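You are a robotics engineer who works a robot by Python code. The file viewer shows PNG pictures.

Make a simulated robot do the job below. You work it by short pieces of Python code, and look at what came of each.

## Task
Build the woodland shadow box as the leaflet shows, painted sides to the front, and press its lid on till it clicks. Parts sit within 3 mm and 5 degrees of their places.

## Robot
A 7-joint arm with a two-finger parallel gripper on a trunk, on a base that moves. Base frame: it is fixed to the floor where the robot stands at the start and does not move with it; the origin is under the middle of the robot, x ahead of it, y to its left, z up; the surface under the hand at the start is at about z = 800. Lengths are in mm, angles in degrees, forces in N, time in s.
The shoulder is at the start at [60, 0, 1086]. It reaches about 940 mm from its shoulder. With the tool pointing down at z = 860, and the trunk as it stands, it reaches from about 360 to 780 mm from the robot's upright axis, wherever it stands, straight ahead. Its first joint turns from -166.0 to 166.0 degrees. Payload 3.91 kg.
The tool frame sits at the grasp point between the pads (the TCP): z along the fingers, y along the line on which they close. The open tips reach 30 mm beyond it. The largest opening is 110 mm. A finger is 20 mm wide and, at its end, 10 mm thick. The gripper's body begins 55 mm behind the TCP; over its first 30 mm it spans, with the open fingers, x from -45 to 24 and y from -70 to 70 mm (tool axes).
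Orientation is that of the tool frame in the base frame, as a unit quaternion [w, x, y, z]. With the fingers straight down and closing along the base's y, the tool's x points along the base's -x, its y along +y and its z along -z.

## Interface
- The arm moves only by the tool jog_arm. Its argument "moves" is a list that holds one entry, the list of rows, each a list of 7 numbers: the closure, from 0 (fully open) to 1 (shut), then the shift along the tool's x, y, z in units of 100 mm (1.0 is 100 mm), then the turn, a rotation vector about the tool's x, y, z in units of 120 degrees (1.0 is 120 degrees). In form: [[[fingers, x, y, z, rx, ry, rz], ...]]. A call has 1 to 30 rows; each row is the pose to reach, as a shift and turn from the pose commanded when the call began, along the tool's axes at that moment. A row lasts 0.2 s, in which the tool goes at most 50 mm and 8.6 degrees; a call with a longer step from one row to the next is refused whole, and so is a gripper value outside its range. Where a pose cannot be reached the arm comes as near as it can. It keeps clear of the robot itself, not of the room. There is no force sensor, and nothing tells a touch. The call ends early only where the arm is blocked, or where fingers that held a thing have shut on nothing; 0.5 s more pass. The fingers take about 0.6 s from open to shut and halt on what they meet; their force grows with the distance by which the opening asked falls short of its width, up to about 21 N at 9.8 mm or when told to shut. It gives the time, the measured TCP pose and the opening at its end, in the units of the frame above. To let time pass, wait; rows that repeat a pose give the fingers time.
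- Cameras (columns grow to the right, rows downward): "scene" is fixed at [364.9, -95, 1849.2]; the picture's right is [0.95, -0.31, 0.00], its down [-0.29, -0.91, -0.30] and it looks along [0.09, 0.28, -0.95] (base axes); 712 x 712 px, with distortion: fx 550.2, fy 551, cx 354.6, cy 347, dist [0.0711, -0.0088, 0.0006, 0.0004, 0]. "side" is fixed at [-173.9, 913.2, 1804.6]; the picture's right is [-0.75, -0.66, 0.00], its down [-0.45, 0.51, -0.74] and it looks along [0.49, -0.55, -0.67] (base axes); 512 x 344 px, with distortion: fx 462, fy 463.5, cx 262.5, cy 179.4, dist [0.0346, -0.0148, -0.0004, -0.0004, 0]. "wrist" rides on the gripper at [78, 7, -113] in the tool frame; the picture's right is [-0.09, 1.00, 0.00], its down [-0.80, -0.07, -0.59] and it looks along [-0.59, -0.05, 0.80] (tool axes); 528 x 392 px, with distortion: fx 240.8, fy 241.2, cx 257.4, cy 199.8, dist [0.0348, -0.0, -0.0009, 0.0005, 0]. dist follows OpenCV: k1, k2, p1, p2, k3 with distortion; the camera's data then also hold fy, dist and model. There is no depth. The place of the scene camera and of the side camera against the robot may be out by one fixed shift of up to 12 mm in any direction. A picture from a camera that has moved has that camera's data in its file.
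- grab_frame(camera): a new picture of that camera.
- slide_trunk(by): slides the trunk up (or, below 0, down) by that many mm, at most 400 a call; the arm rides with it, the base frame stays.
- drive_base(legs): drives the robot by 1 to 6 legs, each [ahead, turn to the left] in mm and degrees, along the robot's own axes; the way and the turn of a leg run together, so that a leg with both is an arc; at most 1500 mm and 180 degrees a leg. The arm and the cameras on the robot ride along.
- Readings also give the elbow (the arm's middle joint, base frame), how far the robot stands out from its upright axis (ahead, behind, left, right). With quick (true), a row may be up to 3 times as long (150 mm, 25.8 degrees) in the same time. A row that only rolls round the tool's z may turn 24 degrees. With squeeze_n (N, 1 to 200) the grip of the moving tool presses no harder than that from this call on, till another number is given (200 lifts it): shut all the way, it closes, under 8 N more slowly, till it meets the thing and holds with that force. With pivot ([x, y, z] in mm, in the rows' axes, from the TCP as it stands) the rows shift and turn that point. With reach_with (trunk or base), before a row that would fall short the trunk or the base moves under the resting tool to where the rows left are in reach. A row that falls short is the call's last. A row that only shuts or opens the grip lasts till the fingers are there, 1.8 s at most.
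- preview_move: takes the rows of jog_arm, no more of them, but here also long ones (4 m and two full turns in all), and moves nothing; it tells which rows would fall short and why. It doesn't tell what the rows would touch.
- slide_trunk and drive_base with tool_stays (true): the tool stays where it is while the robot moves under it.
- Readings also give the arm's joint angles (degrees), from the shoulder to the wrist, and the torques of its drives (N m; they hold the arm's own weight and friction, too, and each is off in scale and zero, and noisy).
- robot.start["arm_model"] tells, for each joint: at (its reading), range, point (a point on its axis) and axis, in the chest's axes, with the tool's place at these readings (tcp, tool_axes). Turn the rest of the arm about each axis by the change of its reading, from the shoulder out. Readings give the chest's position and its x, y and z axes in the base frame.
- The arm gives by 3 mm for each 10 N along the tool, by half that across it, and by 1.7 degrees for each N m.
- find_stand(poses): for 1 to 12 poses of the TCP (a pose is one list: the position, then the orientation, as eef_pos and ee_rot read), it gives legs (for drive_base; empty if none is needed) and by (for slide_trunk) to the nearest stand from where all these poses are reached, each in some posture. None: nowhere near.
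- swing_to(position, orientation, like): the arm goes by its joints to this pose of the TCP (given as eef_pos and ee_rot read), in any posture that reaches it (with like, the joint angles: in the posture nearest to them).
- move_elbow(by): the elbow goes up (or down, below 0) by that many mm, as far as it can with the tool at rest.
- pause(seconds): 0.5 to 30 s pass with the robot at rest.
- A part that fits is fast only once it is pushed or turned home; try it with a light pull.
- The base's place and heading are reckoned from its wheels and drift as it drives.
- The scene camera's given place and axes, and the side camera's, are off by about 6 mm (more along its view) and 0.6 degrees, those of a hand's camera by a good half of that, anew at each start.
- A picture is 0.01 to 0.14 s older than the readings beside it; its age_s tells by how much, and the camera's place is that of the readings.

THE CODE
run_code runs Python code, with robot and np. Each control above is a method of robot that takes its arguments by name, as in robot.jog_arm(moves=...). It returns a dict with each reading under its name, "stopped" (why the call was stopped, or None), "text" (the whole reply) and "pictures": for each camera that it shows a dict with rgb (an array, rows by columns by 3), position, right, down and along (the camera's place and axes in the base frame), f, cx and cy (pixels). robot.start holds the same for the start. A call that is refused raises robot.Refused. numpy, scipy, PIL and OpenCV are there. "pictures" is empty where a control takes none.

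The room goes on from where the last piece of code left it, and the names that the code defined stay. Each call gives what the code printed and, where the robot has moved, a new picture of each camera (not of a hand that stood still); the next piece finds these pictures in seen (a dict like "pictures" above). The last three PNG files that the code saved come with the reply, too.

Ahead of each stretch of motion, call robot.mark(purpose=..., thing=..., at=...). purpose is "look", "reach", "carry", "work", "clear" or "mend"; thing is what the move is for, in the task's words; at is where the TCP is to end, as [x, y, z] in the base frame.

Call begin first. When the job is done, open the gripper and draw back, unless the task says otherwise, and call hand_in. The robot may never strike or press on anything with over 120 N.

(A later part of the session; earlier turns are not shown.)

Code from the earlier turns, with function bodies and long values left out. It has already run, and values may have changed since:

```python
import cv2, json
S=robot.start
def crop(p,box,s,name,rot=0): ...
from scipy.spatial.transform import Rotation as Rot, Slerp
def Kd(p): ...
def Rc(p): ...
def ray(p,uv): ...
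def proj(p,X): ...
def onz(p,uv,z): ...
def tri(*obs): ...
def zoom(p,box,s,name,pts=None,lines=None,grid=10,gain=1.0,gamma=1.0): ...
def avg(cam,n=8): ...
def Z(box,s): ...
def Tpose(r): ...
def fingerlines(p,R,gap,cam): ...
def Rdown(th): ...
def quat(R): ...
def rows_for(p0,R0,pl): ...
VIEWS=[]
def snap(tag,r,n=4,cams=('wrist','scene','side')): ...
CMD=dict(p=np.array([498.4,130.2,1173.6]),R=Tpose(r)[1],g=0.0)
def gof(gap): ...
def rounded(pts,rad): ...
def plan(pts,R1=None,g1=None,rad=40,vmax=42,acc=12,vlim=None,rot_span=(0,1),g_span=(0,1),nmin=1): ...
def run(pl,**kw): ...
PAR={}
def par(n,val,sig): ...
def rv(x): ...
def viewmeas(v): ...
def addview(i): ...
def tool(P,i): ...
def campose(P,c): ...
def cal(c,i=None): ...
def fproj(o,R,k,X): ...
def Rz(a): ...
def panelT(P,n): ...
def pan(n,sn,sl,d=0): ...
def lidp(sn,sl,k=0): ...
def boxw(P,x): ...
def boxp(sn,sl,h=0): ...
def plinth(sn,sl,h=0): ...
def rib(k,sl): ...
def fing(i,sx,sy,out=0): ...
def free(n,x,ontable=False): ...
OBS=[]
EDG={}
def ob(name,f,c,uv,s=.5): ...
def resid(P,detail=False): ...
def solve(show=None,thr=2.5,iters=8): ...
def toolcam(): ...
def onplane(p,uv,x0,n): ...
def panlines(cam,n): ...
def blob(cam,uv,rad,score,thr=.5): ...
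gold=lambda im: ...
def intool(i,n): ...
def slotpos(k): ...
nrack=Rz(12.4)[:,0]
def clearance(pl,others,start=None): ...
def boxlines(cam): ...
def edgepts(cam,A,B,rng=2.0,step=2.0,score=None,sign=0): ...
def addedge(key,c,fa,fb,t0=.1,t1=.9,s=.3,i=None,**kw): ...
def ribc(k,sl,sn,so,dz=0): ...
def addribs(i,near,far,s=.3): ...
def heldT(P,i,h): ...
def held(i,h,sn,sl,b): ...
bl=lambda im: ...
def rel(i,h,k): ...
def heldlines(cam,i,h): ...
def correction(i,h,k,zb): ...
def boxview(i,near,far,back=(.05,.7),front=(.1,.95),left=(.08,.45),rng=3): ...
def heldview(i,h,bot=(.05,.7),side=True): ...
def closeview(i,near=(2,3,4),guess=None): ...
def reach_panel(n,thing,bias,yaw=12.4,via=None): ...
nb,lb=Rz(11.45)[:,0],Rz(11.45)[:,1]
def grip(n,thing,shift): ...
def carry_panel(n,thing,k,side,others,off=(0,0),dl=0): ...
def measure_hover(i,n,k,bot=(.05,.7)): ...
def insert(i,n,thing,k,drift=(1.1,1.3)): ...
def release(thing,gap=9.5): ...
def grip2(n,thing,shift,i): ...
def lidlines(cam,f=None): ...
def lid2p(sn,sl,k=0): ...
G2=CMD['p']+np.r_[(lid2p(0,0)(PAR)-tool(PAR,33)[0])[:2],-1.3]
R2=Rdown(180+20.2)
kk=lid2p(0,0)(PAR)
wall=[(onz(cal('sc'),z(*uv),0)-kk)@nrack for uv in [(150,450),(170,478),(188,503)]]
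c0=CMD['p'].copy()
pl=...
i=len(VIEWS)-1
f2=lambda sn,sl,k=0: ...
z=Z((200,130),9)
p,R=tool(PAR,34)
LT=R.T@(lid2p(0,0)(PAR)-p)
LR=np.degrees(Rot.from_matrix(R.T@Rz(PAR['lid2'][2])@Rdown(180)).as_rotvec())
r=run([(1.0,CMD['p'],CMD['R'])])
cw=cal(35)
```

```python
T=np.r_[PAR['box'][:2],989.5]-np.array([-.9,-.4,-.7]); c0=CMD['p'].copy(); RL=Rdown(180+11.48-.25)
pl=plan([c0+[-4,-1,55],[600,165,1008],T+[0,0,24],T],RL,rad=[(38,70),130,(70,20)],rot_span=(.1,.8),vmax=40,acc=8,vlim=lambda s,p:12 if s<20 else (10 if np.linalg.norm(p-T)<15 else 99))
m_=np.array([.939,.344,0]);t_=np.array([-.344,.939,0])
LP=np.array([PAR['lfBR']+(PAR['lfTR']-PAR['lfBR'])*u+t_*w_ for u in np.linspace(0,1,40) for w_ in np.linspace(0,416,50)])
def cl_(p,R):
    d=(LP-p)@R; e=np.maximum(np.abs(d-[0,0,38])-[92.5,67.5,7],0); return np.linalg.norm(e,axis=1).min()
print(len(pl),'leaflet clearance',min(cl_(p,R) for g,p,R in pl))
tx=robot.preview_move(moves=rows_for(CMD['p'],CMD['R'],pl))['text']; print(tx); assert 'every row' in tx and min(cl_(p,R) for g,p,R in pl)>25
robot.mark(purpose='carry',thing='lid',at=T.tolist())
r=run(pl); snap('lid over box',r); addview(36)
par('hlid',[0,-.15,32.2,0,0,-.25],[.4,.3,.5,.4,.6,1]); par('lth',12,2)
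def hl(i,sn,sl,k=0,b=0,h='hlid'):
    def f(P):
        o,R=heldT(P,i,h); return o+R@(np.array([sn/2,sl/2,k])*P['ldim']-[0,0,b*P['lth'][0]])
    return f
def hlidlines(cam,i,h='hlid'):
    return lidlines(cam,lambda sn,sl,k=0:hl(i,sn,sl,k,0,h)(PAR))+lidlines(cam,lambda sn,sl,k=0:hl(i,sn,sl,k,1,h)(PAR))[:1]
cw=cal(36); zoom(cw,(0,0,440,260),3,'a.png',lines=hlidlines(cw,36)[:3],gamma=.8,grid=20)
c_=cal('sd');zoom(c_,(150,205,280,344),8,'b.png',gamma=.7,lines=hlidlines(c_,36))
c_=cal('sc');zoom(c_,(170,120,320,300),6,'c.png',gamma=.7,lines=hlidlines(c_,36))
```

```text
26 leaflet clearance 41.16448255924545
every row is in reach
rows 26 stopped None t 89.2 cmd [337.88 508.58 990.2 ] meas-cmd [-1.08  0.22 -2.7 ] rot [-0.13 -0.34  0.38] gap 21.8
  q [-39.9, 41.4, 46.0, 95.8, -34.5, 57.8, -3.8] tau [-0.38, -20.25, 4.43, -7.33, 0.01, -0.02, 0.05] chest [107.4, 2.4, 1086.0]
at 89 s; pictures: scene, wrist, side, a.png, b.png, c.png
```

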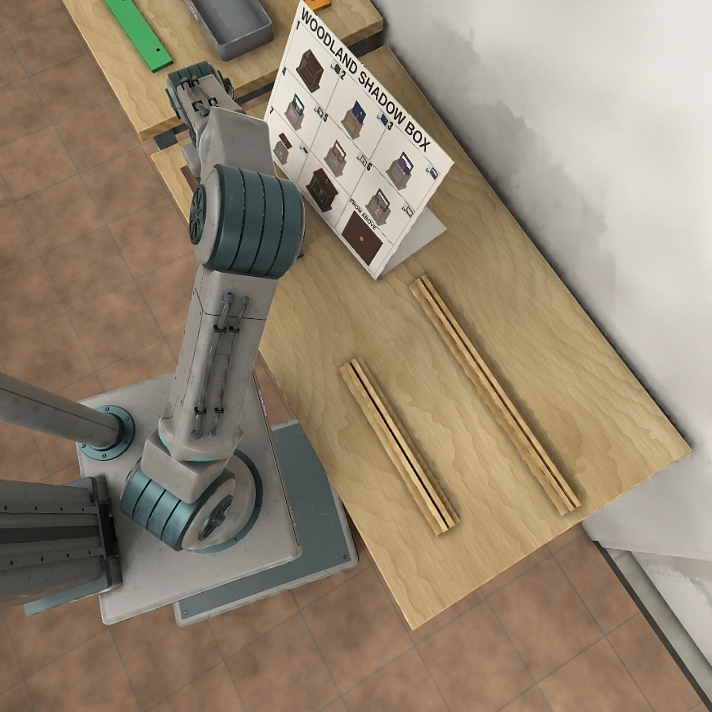

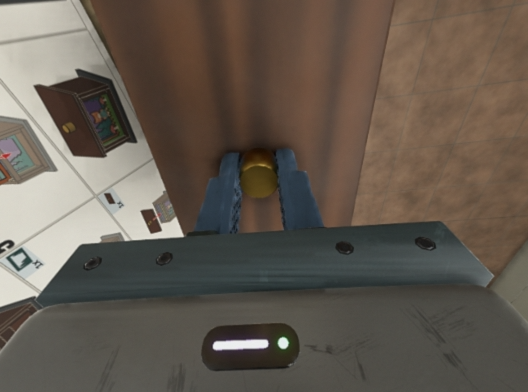

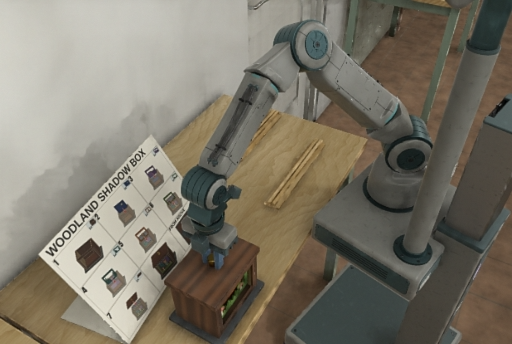

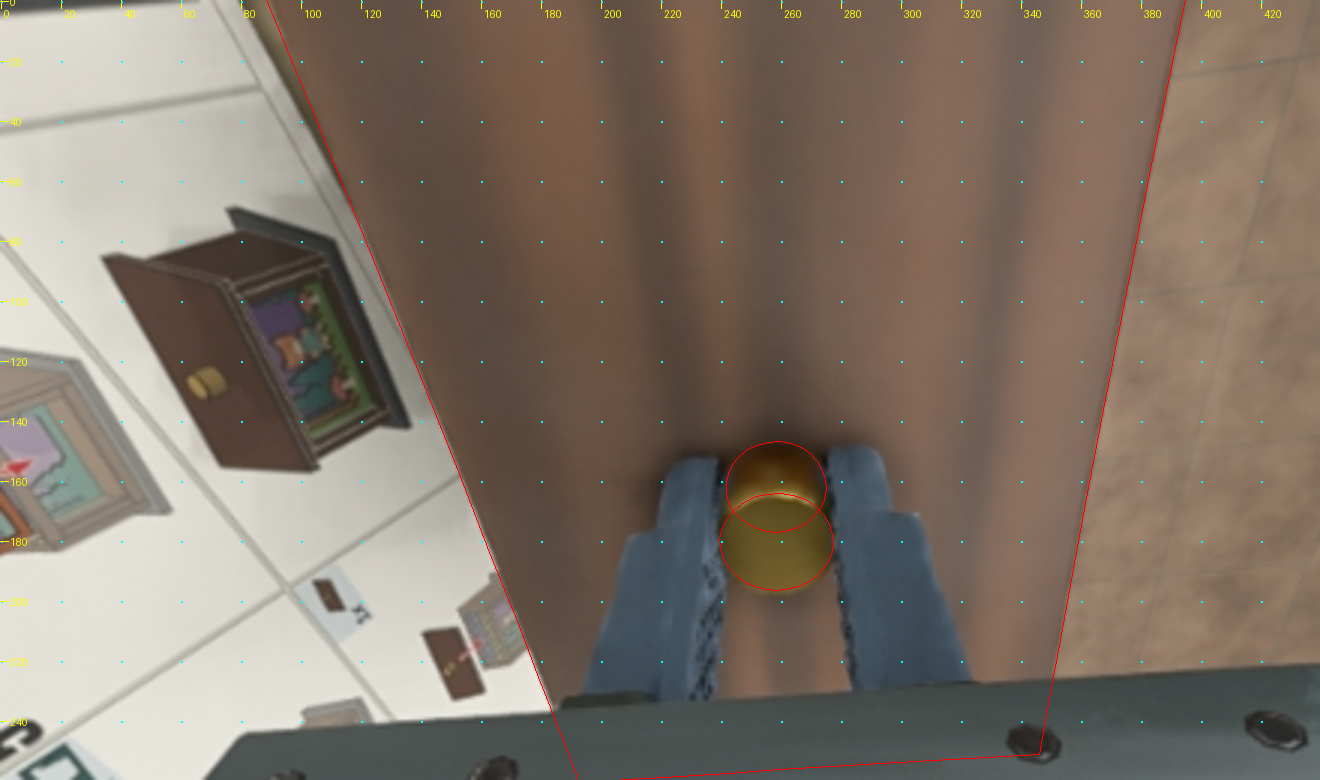

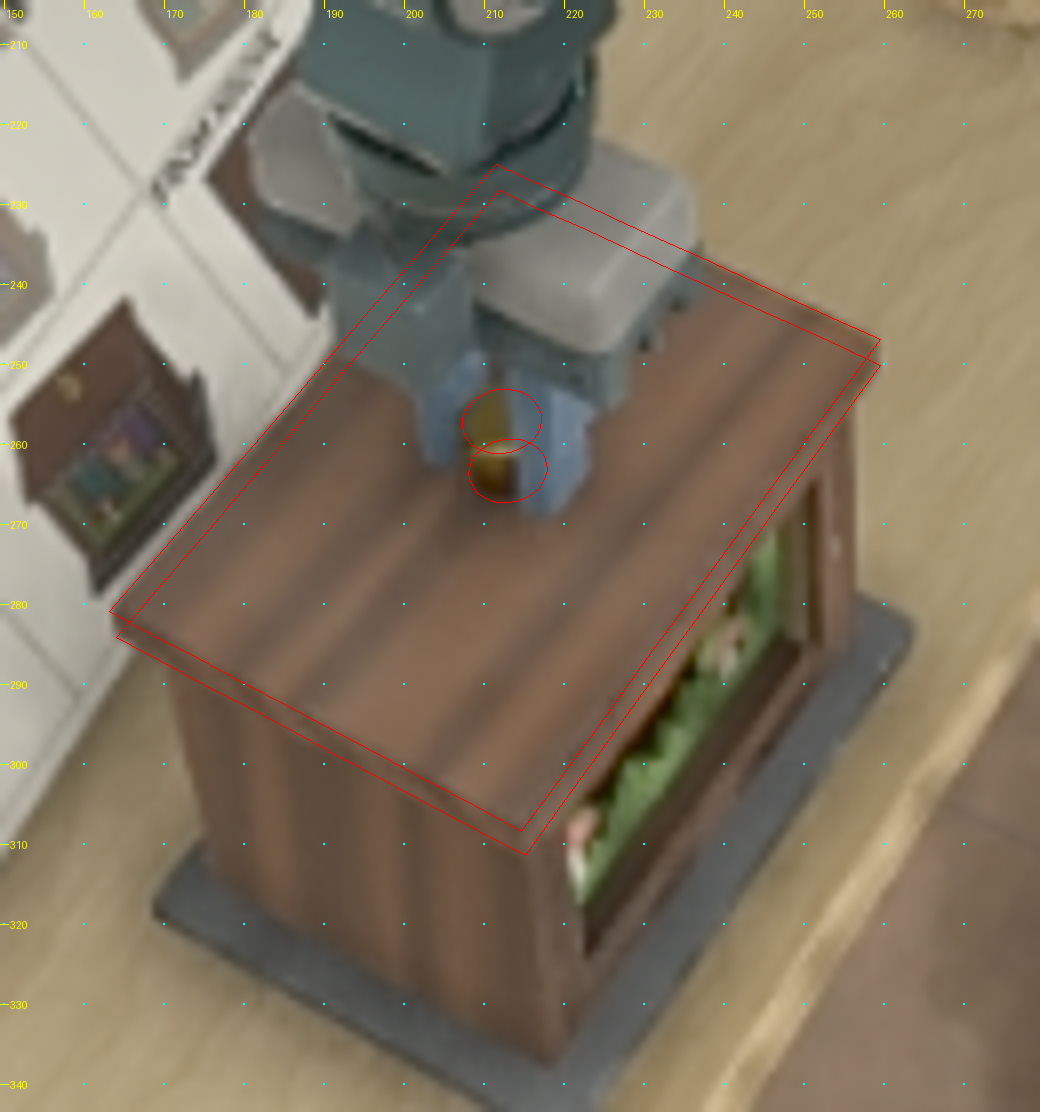

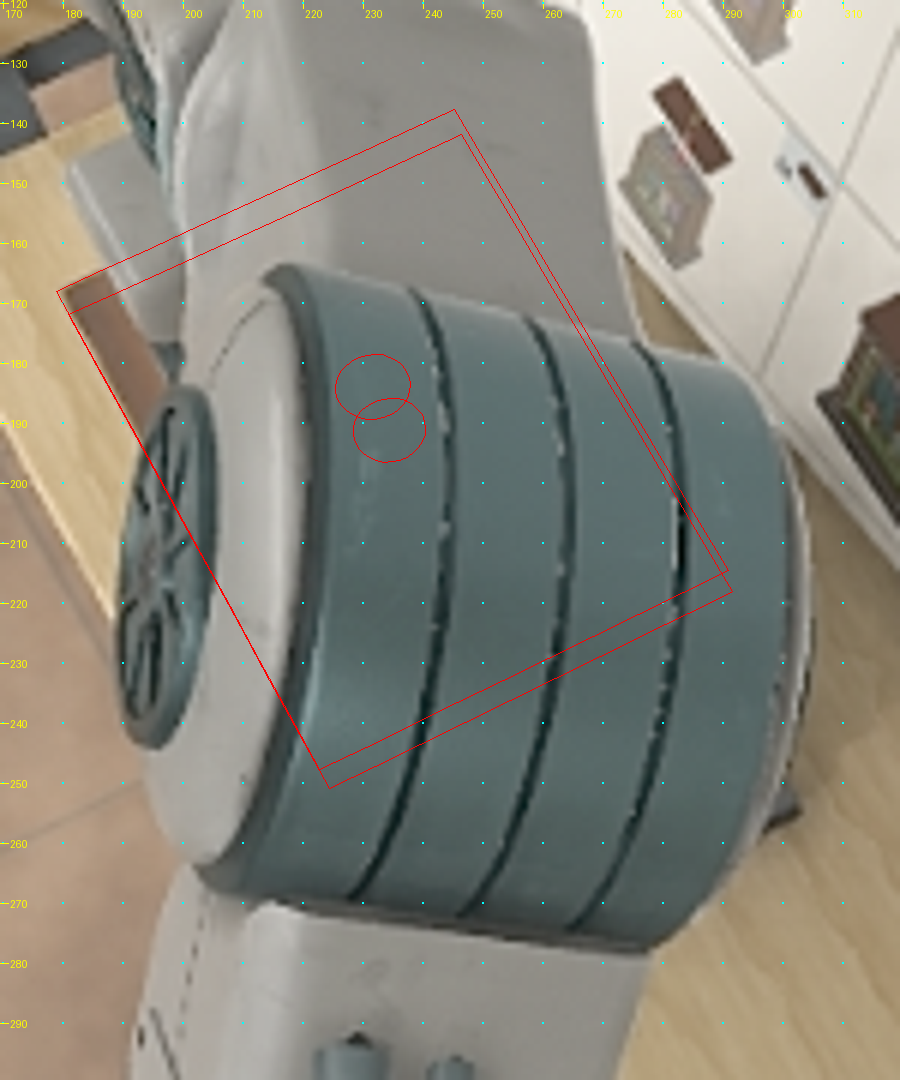

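```python
e1=t_.copy(); e2=PAR['lfTR']-PAR['lfBR']; e2-=e1*(e1@e2); e2/=np.linalg.norm(e2); O=PAR['dot'].copy()
sp=.6; uu,vv=np.meshgrid(np.arange(30,340,sp),np.arange(-45,170,sp))
def rect(i):
    cam=cal(i); X=O+uu[...,None]*e1+vv[...,None]*e2; U=fproj(*campose(PAR,i),X).astype(np.float32)
    g=cv2.remap(cv2.cvtColor(cam['rgb'],cv2.COLOR_RGB2GRAY).astype(np.float32),U[...,0],U[...,1],cv2.INTER_CUBIC)
    m=(U[...,0]>2)&(U[...,1]>2)&(U[...,1]<236)
    if i>=36: m&=U[...,0]<84+U[...,1]*.405
    return g,m
def track(ref,cur,pts,h=16,s=10):
    out=[]
    for x,y in pts:
        x,y=int(x),int(y)
        if min(x,y)<h+s or not cur[1][y-h-3:y+h+4,x-h-3:x+h+4].all() or y+h+s>=uu.shape[0] or x+h+s>=uu.shape[1]: out.append(None); continue
        c_=cv2.matchTemplate(cur[0][y-h-s:y+h+s+1,x-h-s:x+h+s+1],ref[0][y-h:y+h+1,x-h:x+h+1],cv2.TM_CCOEFF_NORMED)
        j,k=np.unravel_index(c_.argmax(),c_.shape)
        if c_.max()<.9 or min(j,k)==0 or max(j,k)==2*s: out.append(None); continue
        g=np.array([c_[j,k+1]-c_[j,k-1],c_[j+1,k]-c_[j-1,k]])/2; hxy=(c_[j+1,k+1]+c_[j-1,k-1]-c_[j+1,k-1]-c_[j-1,k+1])/4
        d=-np.linalg.solve([[c_[j,k+1]+c_[j,k-1]-2*c_[j,k],hxy],[hxy,c_[j+1,k]+c_[j-1,k]-2*c_[j,k]]],g)
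        out.append(O+(30+(x+k-s+d[0])*sp)*e1+(-45+(y+j-s+d[1])*sp)*e2 if np.abs(d).max()<1.2 else None)
    return out
ref=rect(17); m=cv2.erode((ref[1]&rect(36)[1]).astype(np.uint8),np.ones((41,41)))
FP=cv2.goodFeaturesToTrack(ref[0],30,.02,18,mask=m,blockSize=9)[:,0]
tr={i:track(ref,rect(i),FP) for i in (5,6,7,8,9,11,17,23,29)}
FX=[]
for n in range(len(FP)):
    o=[(cal(i),proj(cal(i),tr[i][n])[0]) for i in tr if tr[i][n] is not None]
    if tr[8][n] is None or len(o)<6: FX.append(None); continue
    X,e=tri(*o); FX.append(X); print(n,X,e)
def leafview(i):
    t=track(ref,rect(i),FP); OBS[:]=[o for o in OBS if not (o[0]=='leaf' and o[2]==i)]; cnt=0
    for X,Y in zip(FX,t):
        if X is not None and Y is not None: ob('leaf',(lambda X:lambda P:X)(X),i,proj(cal(i),Y)[0],.25); cnt+=1
    print('leaf pts',cnt)
def lidview(i,h='hlid'):
    pts=addedge('hlb',i,hl(i,1,-1,h=h),hl(i,1,1,h=h),.3,.8,rng=3)+addedge('hlf',i,hl(i,-1,-1,h=h),hl(i,-1,1,h=h),.1,.7,s=.5,rng=3)
    for key,A_,B_,t0,t1 in [('B',(1,1),(1,-1),.05,.5),('R',(-1,-1),(1,-1),.05,.42)]: addedge('hl'+key,'sd',hl(i,*A_,h=h),hl(i,*B_,h=h),t0,t1,i=i,s=.3)
    for key,A_,B_,t0,t1 in [('F',(-1,1),(-1,-1),.03,.25),('L',(-1,1),(1,1),.03,.1)]: addedge('hl'+key,'sc',hl(i,*A_,h=h),hl(i,*B_,h=h),t0,t1,i=i,s=.4)
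    return pts
def lidrel(i,h='hlid'):
    o,R=heldT(PAR,i,h); Rb=Rz(PAR['box'][3]); d=Rb.T@(o-PAR['box'][:3]); a_=np.degrees(Rot.from_matrix(Rb.T@R).as_rotvec()); print('lid top centre in box frame',d,'rot',a_); return d,a_
lidrel(36)
leafview(36); solve(['v36','hlid'],iters=4); lidrel(36)
lidview(36); solve(['v36','hlid','ldim','box'],iters=4); lidrel(36)
```

```text
1 [529.57 504.17 868.92] [0.3, 0.1, 0.0, 0.2, 0.4, 0.1, 0.3, 0.2, 0.2]
2 [512.48 494.73 835.45] [0.3, 0.0, 0.1, 0.2, 0.4, 0.2, 0.4, 0.2, 0.1]
3 [496.69 606.74 878.05] [0.4, 0.1, 0.1, 0.3, 0.4, 0.1, 0.4, 0.2, 0.2]
5 [513.61 560.6  877.94] [0.3, 0.1, 0.2, 0.3, 0.4, 0.1, 0.4, 0.2, 0.2]
6 [522.3  568.73 896.56] [0.3, 0.1, 0.0, 0.3, 0.4, 0.1, 0.3, 0.2, 0.2]
7 [497.88 570.14 858.13] [0.3, 0.0, 0.1, 0.2, 0.3, 0.1, 0.3, 0.2, 0.2]
9 [462.43 641.7  843.43] [0.4, 0.1, 0.1, 0.3, 0.4, 0.2, 0.6, 0.2, 0.1]
11 [517.94 536.54 870.68] [0.3, 0.1, 0.1, 0.2, 0.4, 0.1, 0.4, 0.2, 0.2]
12 [490.83 547.17 832.09] [0.3, 0.1, 0.1, 0.3, 0.4, 0.2, 0.3, 0.2, 0.2]
14 [497.9  519.61 826.4 ] [0.2, 0.1, 0.0, 0.2, 0.3, 0.1, 0.3, 0.2, 0.1]
15 [485.03 563.61 832.88] [0.3, 0.2, 0.0, 0.3, 0.4, 0.2, 0.4, 0.3, 0.2]
16 [501.81 533.24 841.31] [0.2, 0.1, 0.1, 0.2, 0.4, 0.1, 0.3, 0.2, 0.2]
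22 [496.9  530.14 831.2 ] [0.2, 0.1, 0.0, 0.2, 0.4, 0.1, 0.3, 0.1, 0.2]
23 [529.91 559.49 903.31] [0.3, 0.1, 0.1, 0.4, 0.4, 0.1, 0.3, 0.3, 0.2]
lid top centre in box frame [ 0.74  0.25 19.33] rot [-0.1  -0.19  0.29]
leaf pts 14
rms 0.5517352579173664
v36 [ 0.27 -0.2  -0.06  0.02  0.01 -0.08] +- [0.31 0.35 0.43 0.08 0.08 0.08]
hlid [ 0.   -0.15 32.2   0.    0.   -0.25] +- [0.4 0.3 0.5 0.4 0.6 1. ]
  out (('ribs', 4, -1, 1), 29, None) [2.51]
lid top centre in box frame [ 0.94  0.05 19.29] rot [-0.08 -0.18  0.24]
rms 0.5879403981621036
v36 [ 0.41 -0.22  0.03  0.02  0.04 -0.08] +- [0.28 0.31 0.36 0.08 0.08 0.08]
hlid [ 0.07 -0.09 32.26 -0.09 -0.02 -0.09] +- [0.36 0.19 0.42 0.31 0.31 0.18]
ldim [135.03 184.74  22.52] +- [0.41 0.37 0.44]
box [336.92 508.21 936.04  11.46] +- [0.2  0.29 0.49 0.06]
  out (('ribs', 4, -1, 1), 29, None) [2.52]
  out ('hlB', 'sd', 36) [-5.43  0.56]
lid top centre in box frame [ 1.08 -0.14 19.43] rot [-0.05 -0.06  0.06]
at 89 s; pictures: none, as the robot has not moved
```

```python
EDG.pop(('hlB','sd',36)); solve(['v36','hlid'],iters=4); d,a_=lidrel(36)
AM=S['arm_model']
def jac(q):
    R=np.eye(3); t=np.zeros(3); ax=[];pt=[]
    for a0,p_,x_,qq in zip(AM['at'],AM['point'],AM['axis'],q):
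        ax.append(R@np.array(x_)); pt.append(R@np.array(p_)+t)
        Q=Rot.from_rotvec(ax[-1]/np.linalg.norm(ax[-1])*np.radians(qq-a0)).as_matrix(); R=Q@R; t=Q@(t-pt[-1])+pt[-1]
    tcp=R@np.array(AM['tcp'])+t+[0,0,-35]
    return np.array([np.cross(x_,tcp-p_)/1000 for x_,p_ in zip(ax,pt)])
TAU0=np.array(VIEWS[36]['r']['joint torques'])
def force(r):
    W=1/np.array([.4,.6,.3,.3,.1,.12,.1]); return -np.linalg.lstsq(jac(r['joint angles'])*W[:,None],(np.array(r['joint torques'])-TAU0)*W,rcond=None)[0]
T1=CMD['p']-d[0]*.9*nb-d[1]*lb-[0,0,4]; R1=Rz(-a_[2]*.6)@CMD['R']; T2=T1-[0,0,9.5]
robot.mark(purpose='carry',thing='lid',at=T2.tolist())
r=run([(1,T1,R1),(1,T1-[0,0,2.5],R1),(1,T1-[0,0,5],R1),(1,T1-[0,0,7.5],R1),(1,T2,R1)]); print('force',force(r))
def lidcheck(tag,r):
    snap(tag,r); i=len(VIEWS)-1; addview(i); h='hlid%d'%i; par(h,PAR['hlid'],[.4,.2,2,.4,1,1])
    leafview(i); lidview(i,h); EDG.pop(('hlB','sd',i),None); solve(['v%d'%i,h],iters=3,thr=3); lidrel(i,h)
    cw=cal(i); zoom(cw,(0,0,440,260),3,'a.png',lines=hlidlines(cw,i)[:3],gamma=.8,grid=20)
    c_=cal('sd');zoom(c_,(150,205,280,344),8,'b.png',gamma=.7); return i
i=lidcheck('lid set',r)
```

```text
rms 0.5485485452477953
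v36 [ 0.33 -0.21 -0.04  0.02  0.03 -0.08] +- [0.29 0.31 0.36 0.08 0.08 0.08]
hlid [ 0.04 -0.11 32.22 -0.15  0.09 -0.13] +- [0.36 0.2  0.42 0.31 0.31 0.18]
  out (('ribs', 4, -1, 1), 29, None) [2.52]
lid top centre in box frame [ 0.97 -0.05 19.32] rot [-0.17 -0.02  0.11]
rows 5 stopped None t 90.5 cmd [337.01 508.46 976.7 ] meas-cmd [-0.31 -1.06 -1.4 ] rot [-0.06 -0.25 -0.13] gap 21.8
  q [-40.5, 42.2, 45.1, 96.4, -35.1, 56.4, -2.7] tau [-0.48, -19.42, 4.14, -6.37, 0.02, -0.22, 0.11] chest [107.3, 2.2, 1086.0]
force [ 0.27 -0.56  3.11]
leaf pts 12
rms 0.5373415925871194
v37 [-0.18  0.13  0.06  0.02  0.04 -0.02] +- [0.29 0.31 0.35 0.08 0.08 0.07]
hlid37 [-0.01 -0.11 32.18 -0.15  0.09 -0.25] +- [0.36 0.16 0.49 0.28 0.33 0.18]
lid top centre in box frame [-0.39 -0.19  7.37] rot [-0.1   0.01 -0.18]
at 91 s; pictures: scene, wrist, side, a.png, b.png
```

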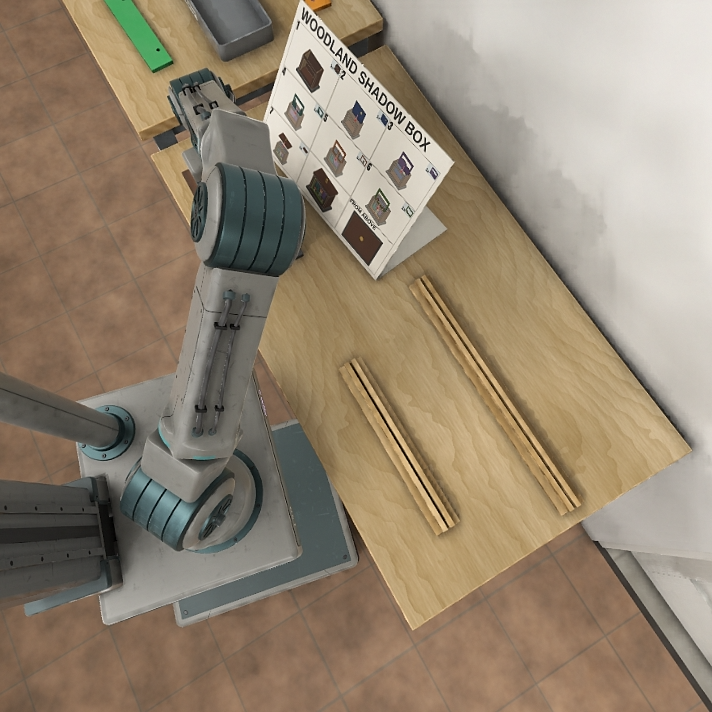

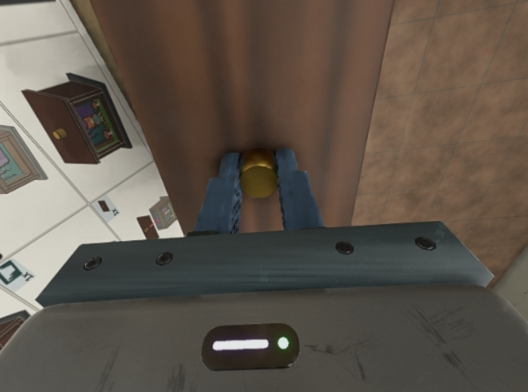

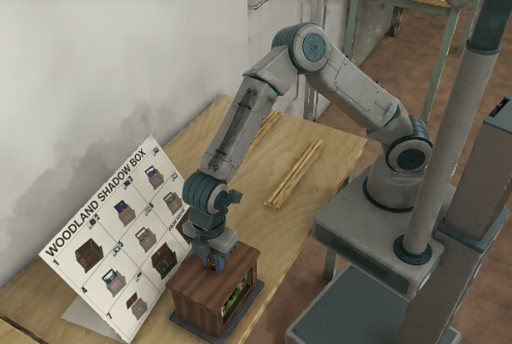

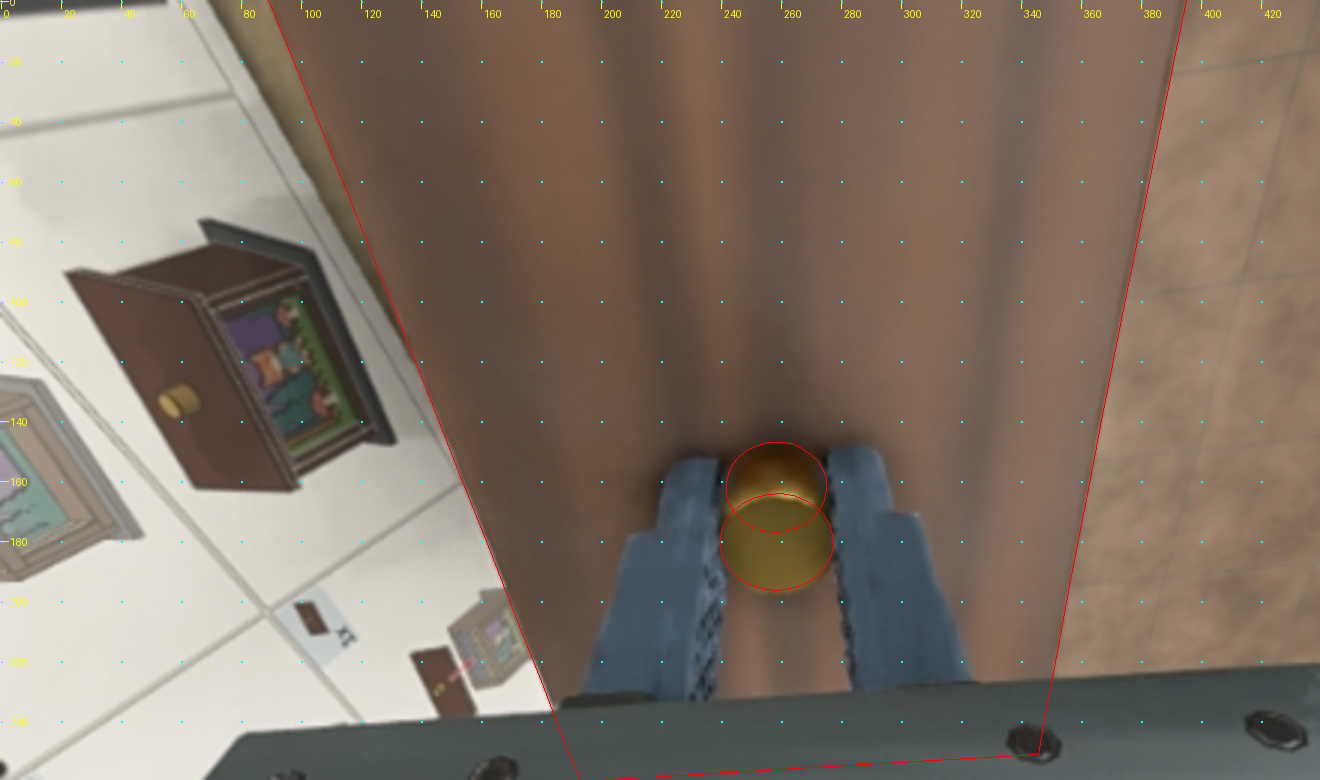

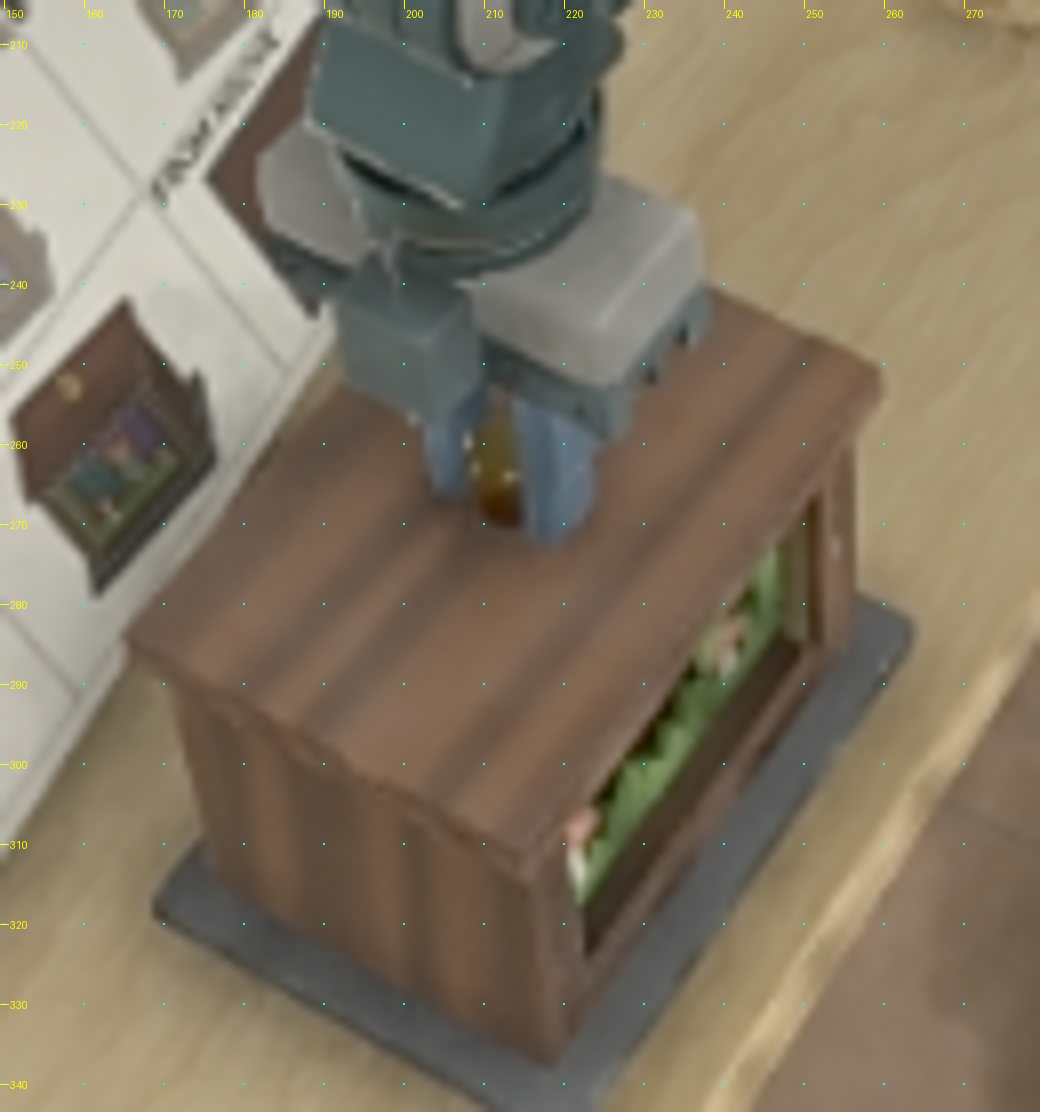

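```python
SET=CMD['p'].copy(); T=SET+.2*nb+.2*lb-[0,0,10]
robot.mark(purpose='work',thing='lid',at=T.tolist())
r=run([(1,SET+(T-SET)*f,CMD['R']) for f in (.2,.4,.6,.8,1)]); print('force',force(r))
i=lidcheck('lid pressed',r)
```

```text
rows 5 stopped None t 91.7 cmd [337.17 508.69 966.7 ] meas-cmd [-0.77 -0.89  6.6 ] rot [ 0.02 -0.16 -0.13] gap 21.8
  q [-40.7, 42.6, 44.9, 96.1, -35.2, 56.3, -2.7] tau [-2.09, -10.87, 1.73, -3.25, -0.11, -1.2, 0.1] chest [106.9, -0.6, 1086.1]
force [ 0.63 -5.01 21.66]
leaf pts 12
rms 0.5266136538929327
v38 [-0.2  -0.08 -0.06 -0.01  0.04 -0.02] +- [0.29 0.3  0.34 0.08 0.08 0.07]
hlid38 [ 0.   -0.08 32.15 -0.2   0.11 -0.28] +- [0.36 0.16 0.47 0.28 0.33 0.18]
lid top centre in box frame [-0.02 -0.03  6.07] rot [-0.04  0.13 -0.17]
at 92 s; pictures: scene, wrist, side, a.png, b.png
```

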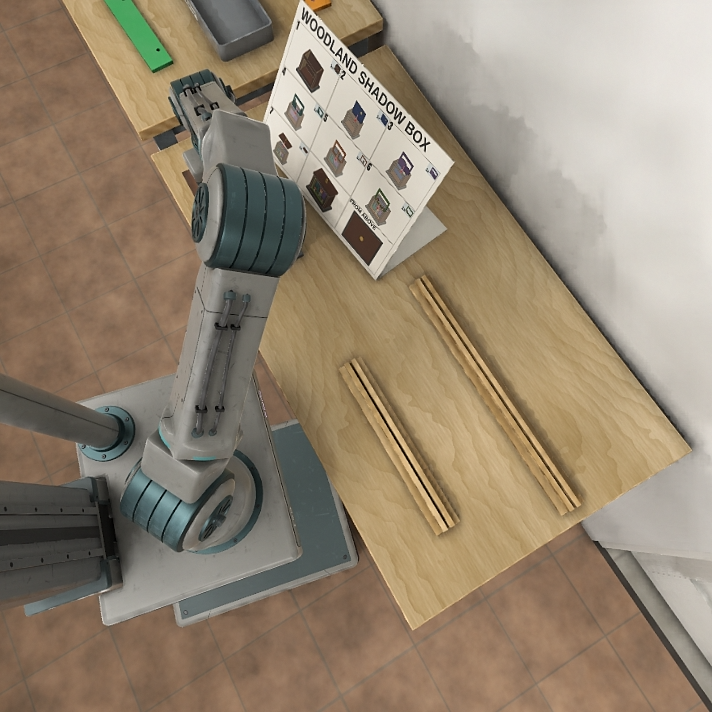

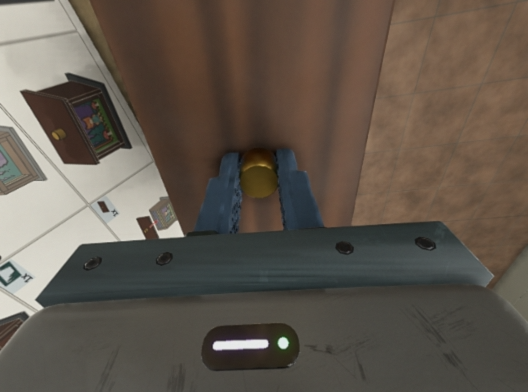

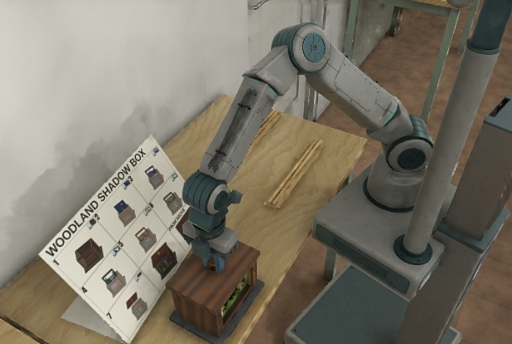

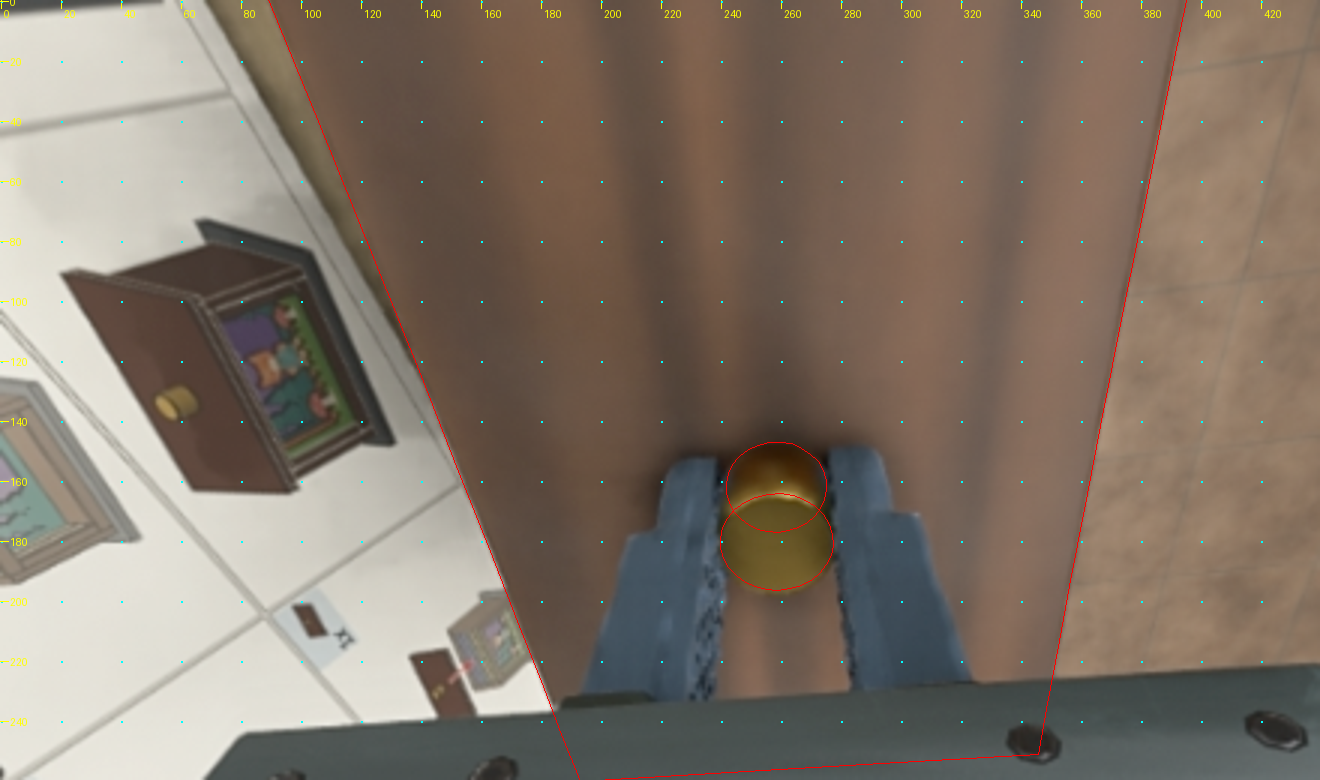

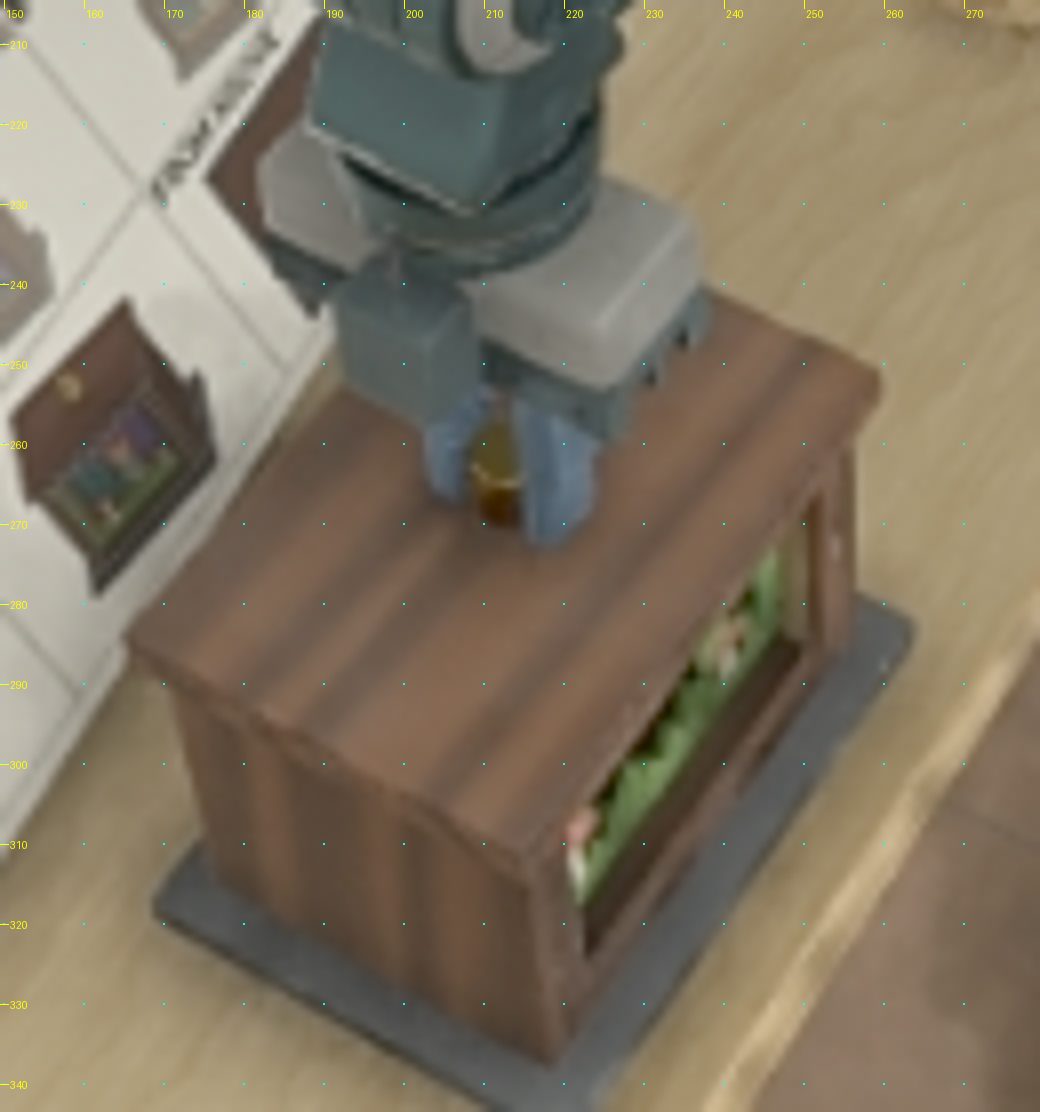

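```python
c0=CMD['p'].copy(); T=c0-[0,0,4.5]
robot.mark(purpose='work',thing='lid',at=T.tolist())
r=run([(1,c0+(T-c0)*f,CMD['R']) for f in (.5,1)]); print('force',force(r))
i=lidcheck('lid pressed more',r); d,_=lidrel(i,'hlid%d'%i)
neutral=tool(PAR,i)[0][2]+(990.2-tool(PAR,36)[0][2]); print('neutral',neutral)
c0=CMD['p'].copy(); T=np.r_[c0[:2],neutral+2.0]
robot.mark(purpose='work',thing='lid',at=T.tolist())
r=run([(1,c0+(T-c0)*f,CMD['R']) for f in (.3,.6,.82,.93,1)]); print('force',force(r))
i=lidcheck('lid pulled',r)
```

```text
rows 2 stopped None t 92.3 cmd [337.17 508.69 962.2 ] meas-cmd [-0.77 -0.89 11.1 ] rot [ 0.02 -0.16 -0.13] gap 21.8
  q [-40.7, 42.7, 44.9, 96.0, -35.2, 56.3, -2.8] tau [-2.9, -5.44, 0.39, 0.35, 0.27, -1.07, 0.22] chest [106.8, -1.1, 1086.2]
force [ 2.51 -4.22 32.69]
leaf pts 12
rms 0.5167928317894455
v39 [-0.23 -0.07 -0.07 -0.01  0.05 -0.01] +- [0.28 0.3  0.33 0.08 0.08 0.07]
hlid39 [ 0.02 -0.09 32.12 -0.18  0.12 -0.29] +- [0.36 0.16 0.46 0.28 0.33 0.18]
lid top centre in box frame [-0.04 -0.03  6.07] rot [-0.03  0.14 -0.15]
lid top centre in box frame [-0.04 -0.03  6.07] rot [-0.03  0.14 -0.15]
neutral 976.8117058170594
rows 5 stopped None t 93.4 cmd [337.17 508.69 978.81] meas-cmd [-0.77 -0.79 -5.51] rot [-0.07 -0.09 -0.13] gap 21.8
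  q [-40.6, 42.3, 44.9, 96.4, -34.9, 56.3, -2.9] tau [-0.66, -24.1, 6.49, -9.76, 0.24, -0.57, 0.06] chest [106.2, 1.2, 1086.1]
force [ 0.91 -1.9  -7.62]
leaf pts 12
rms 0.5079163531775608
v40 [-0.53  0.13  0.19  0.01  0.04  0.03] +- [0.28 0.3  0.33 0.08 0.08 0.07]
hlid40 [ 0.03 -0.09 32.07 -0.15  0.   -0.31] +- [0.35 0.16 0.45 0.28 0.33 0.18]
lid top centre in box frame [ 0.1  -0.15  5.85] rot [ 0.    0.16 -0.12]
at 93 s; pictures: scene, wrist, side, a.png, b.png
```

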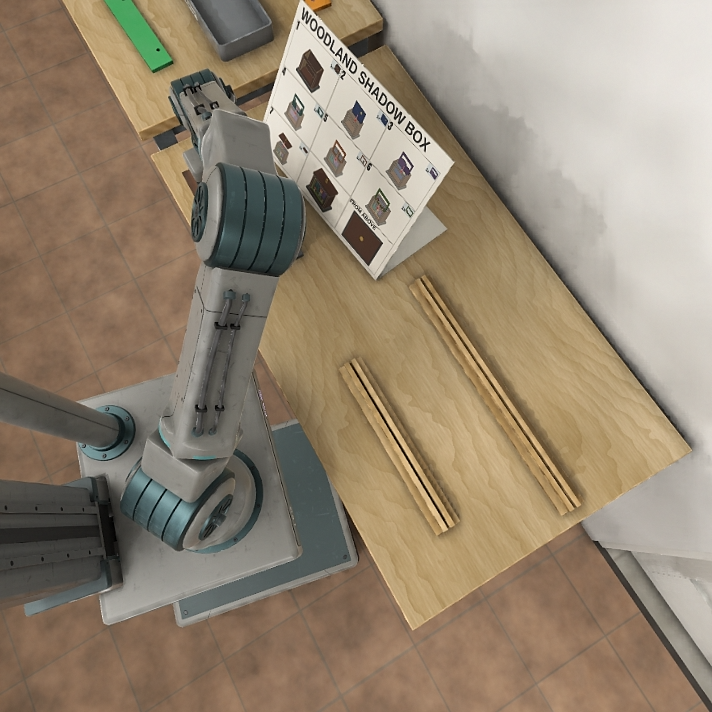

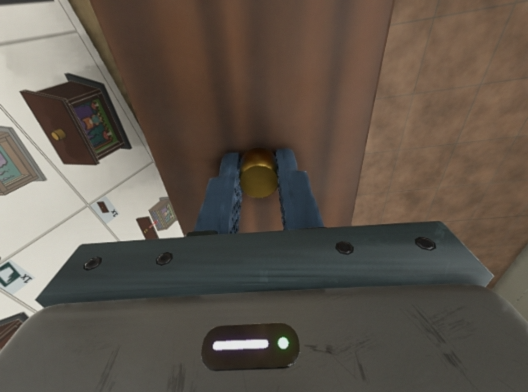

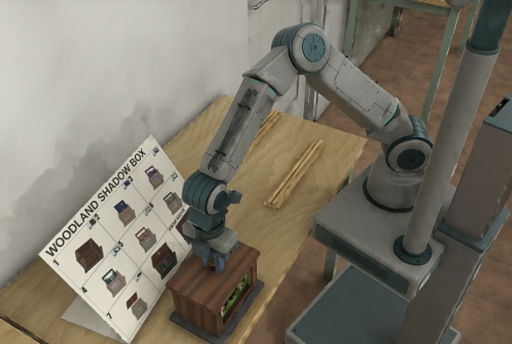

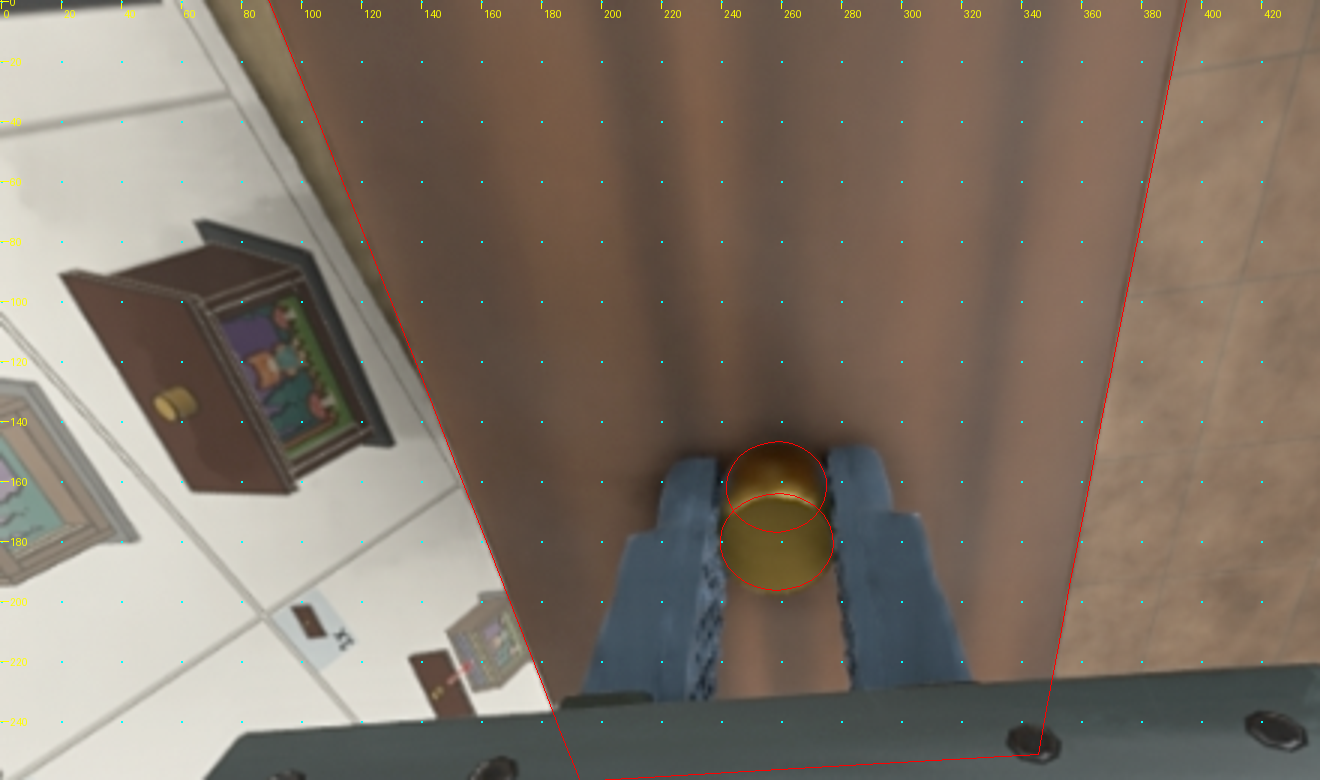

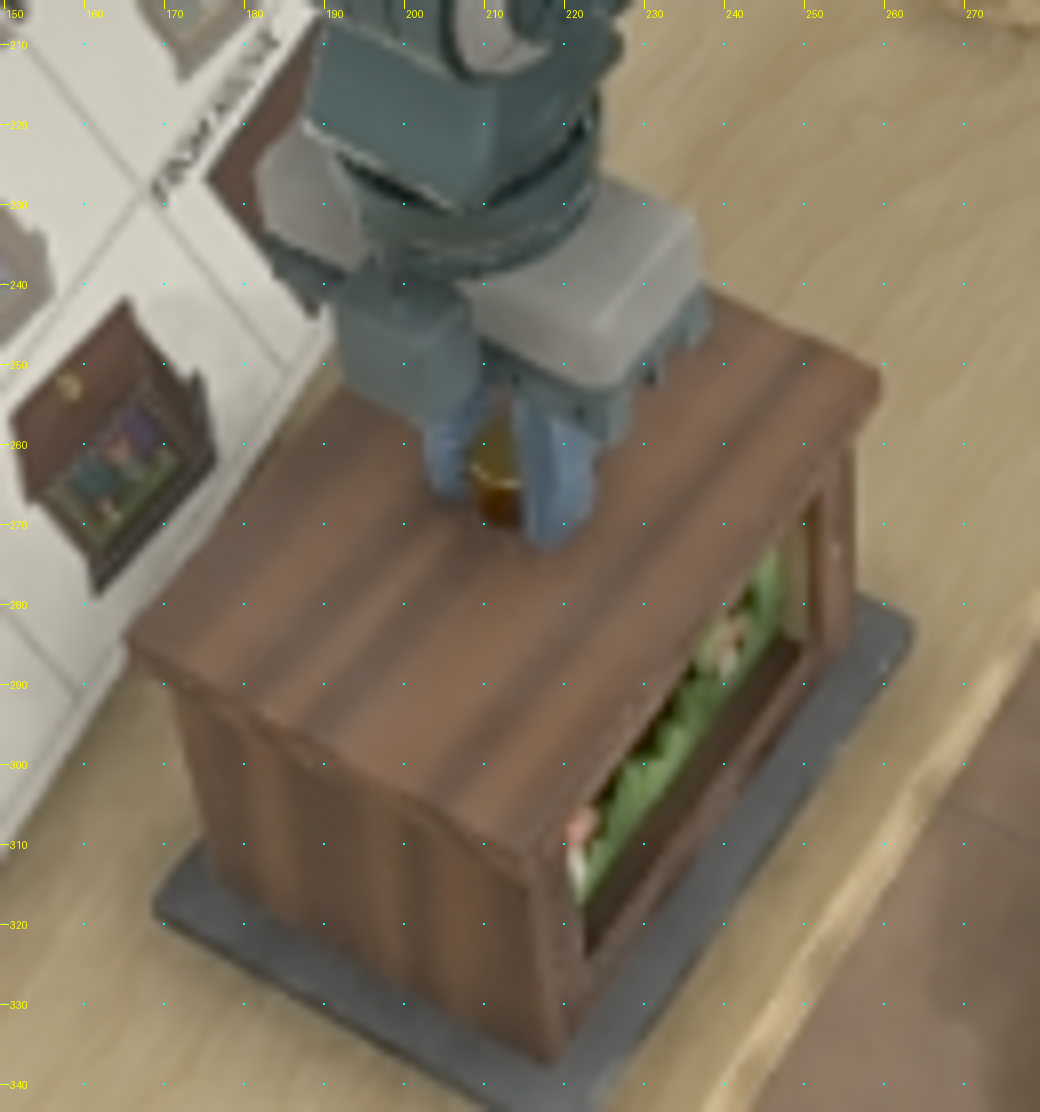

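```python
c0=CMD['p'].copy(); E=np.array([385.,385.,1105.]); keep=dict(CMD)
first=[(1.0,c0-[0,0,2.5],CMD['R']),(gof(50),c0-[0,0,2.0],CMD['R'])]
robot.mark(purpose='clear',thing='lid',at=E.tolist())
r=run(first); assert r['finger_gap']>35
r=run(plan([c0+[0,0,85],E],None,0.0,rad=[(50,70)],vmax=35,acc=10,g_span=(0,.7)))
snap('end',r); i=len(VIEWS)-1; addview(i)
par('lid3',[*PAR['box'][:2],PAR['box'][2]+6,PAR['box'][3],0,0],[5,5,5,2,2,2])
def lid3p(sn,sl,k=0): return lambda P:P['lid3'][:3]+Rz(P['lid3'][3])@rv([*P['lid3'][4:],0])@(np.array([sn/2,sl/2,k])*P['ldim'])
f3=lambda sn,sl,k=0:lid3p(sn,sl,k)(PAR)
cw=cal(i); zoom(cw,(130,60,430,250),4,'a.png',lines=lidlines(cw,f3),gamma=.8,grid=20)
c_=cal('sd');zoom(c_,(150,205,280,344),8,'b.png',gamma=.7,lines=lidlines(c_,f3))
c_=cal('sc');zoom(c_,(170,120,320,300),6,'c.png',gamma=.7,lines=lidlines(c_,f3))
```

```text
rows 2 stopped None t 94.3 cmd [337.17 508.69 976.81] meas-cmd [-0.97  0.31 -1.41] rot [-0.23 -0.1  -0.04] gap 50.0
  q [-40.8, 42.3, 44.9, 96.2, -34.9, 56.6, -2.9] tau [-0.15, -20.0, 3.65, -6.09, -0.08, -0.2, 0.14] chest [105.9, 1.0, 1086.4]
rows 10 stopped None t 96.7 cmd [ 385.  385. 1105.] meas-cmd [-2.1  0.9 -0.4] rot [-0.23 -0.1  -0.04] gap 109.7
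  q [-13.0, 20.6, 58.6, 107.1, -19.8, 63.4, -22.2] tau [-0.74, -11.61, 2.02, -7.95, -0.01, -0.02, 0.17] chest [105.9, 1.8, 1085.9]
at 97 s; pictures: scene, wrist, side, a.png, b.png, c.png
```

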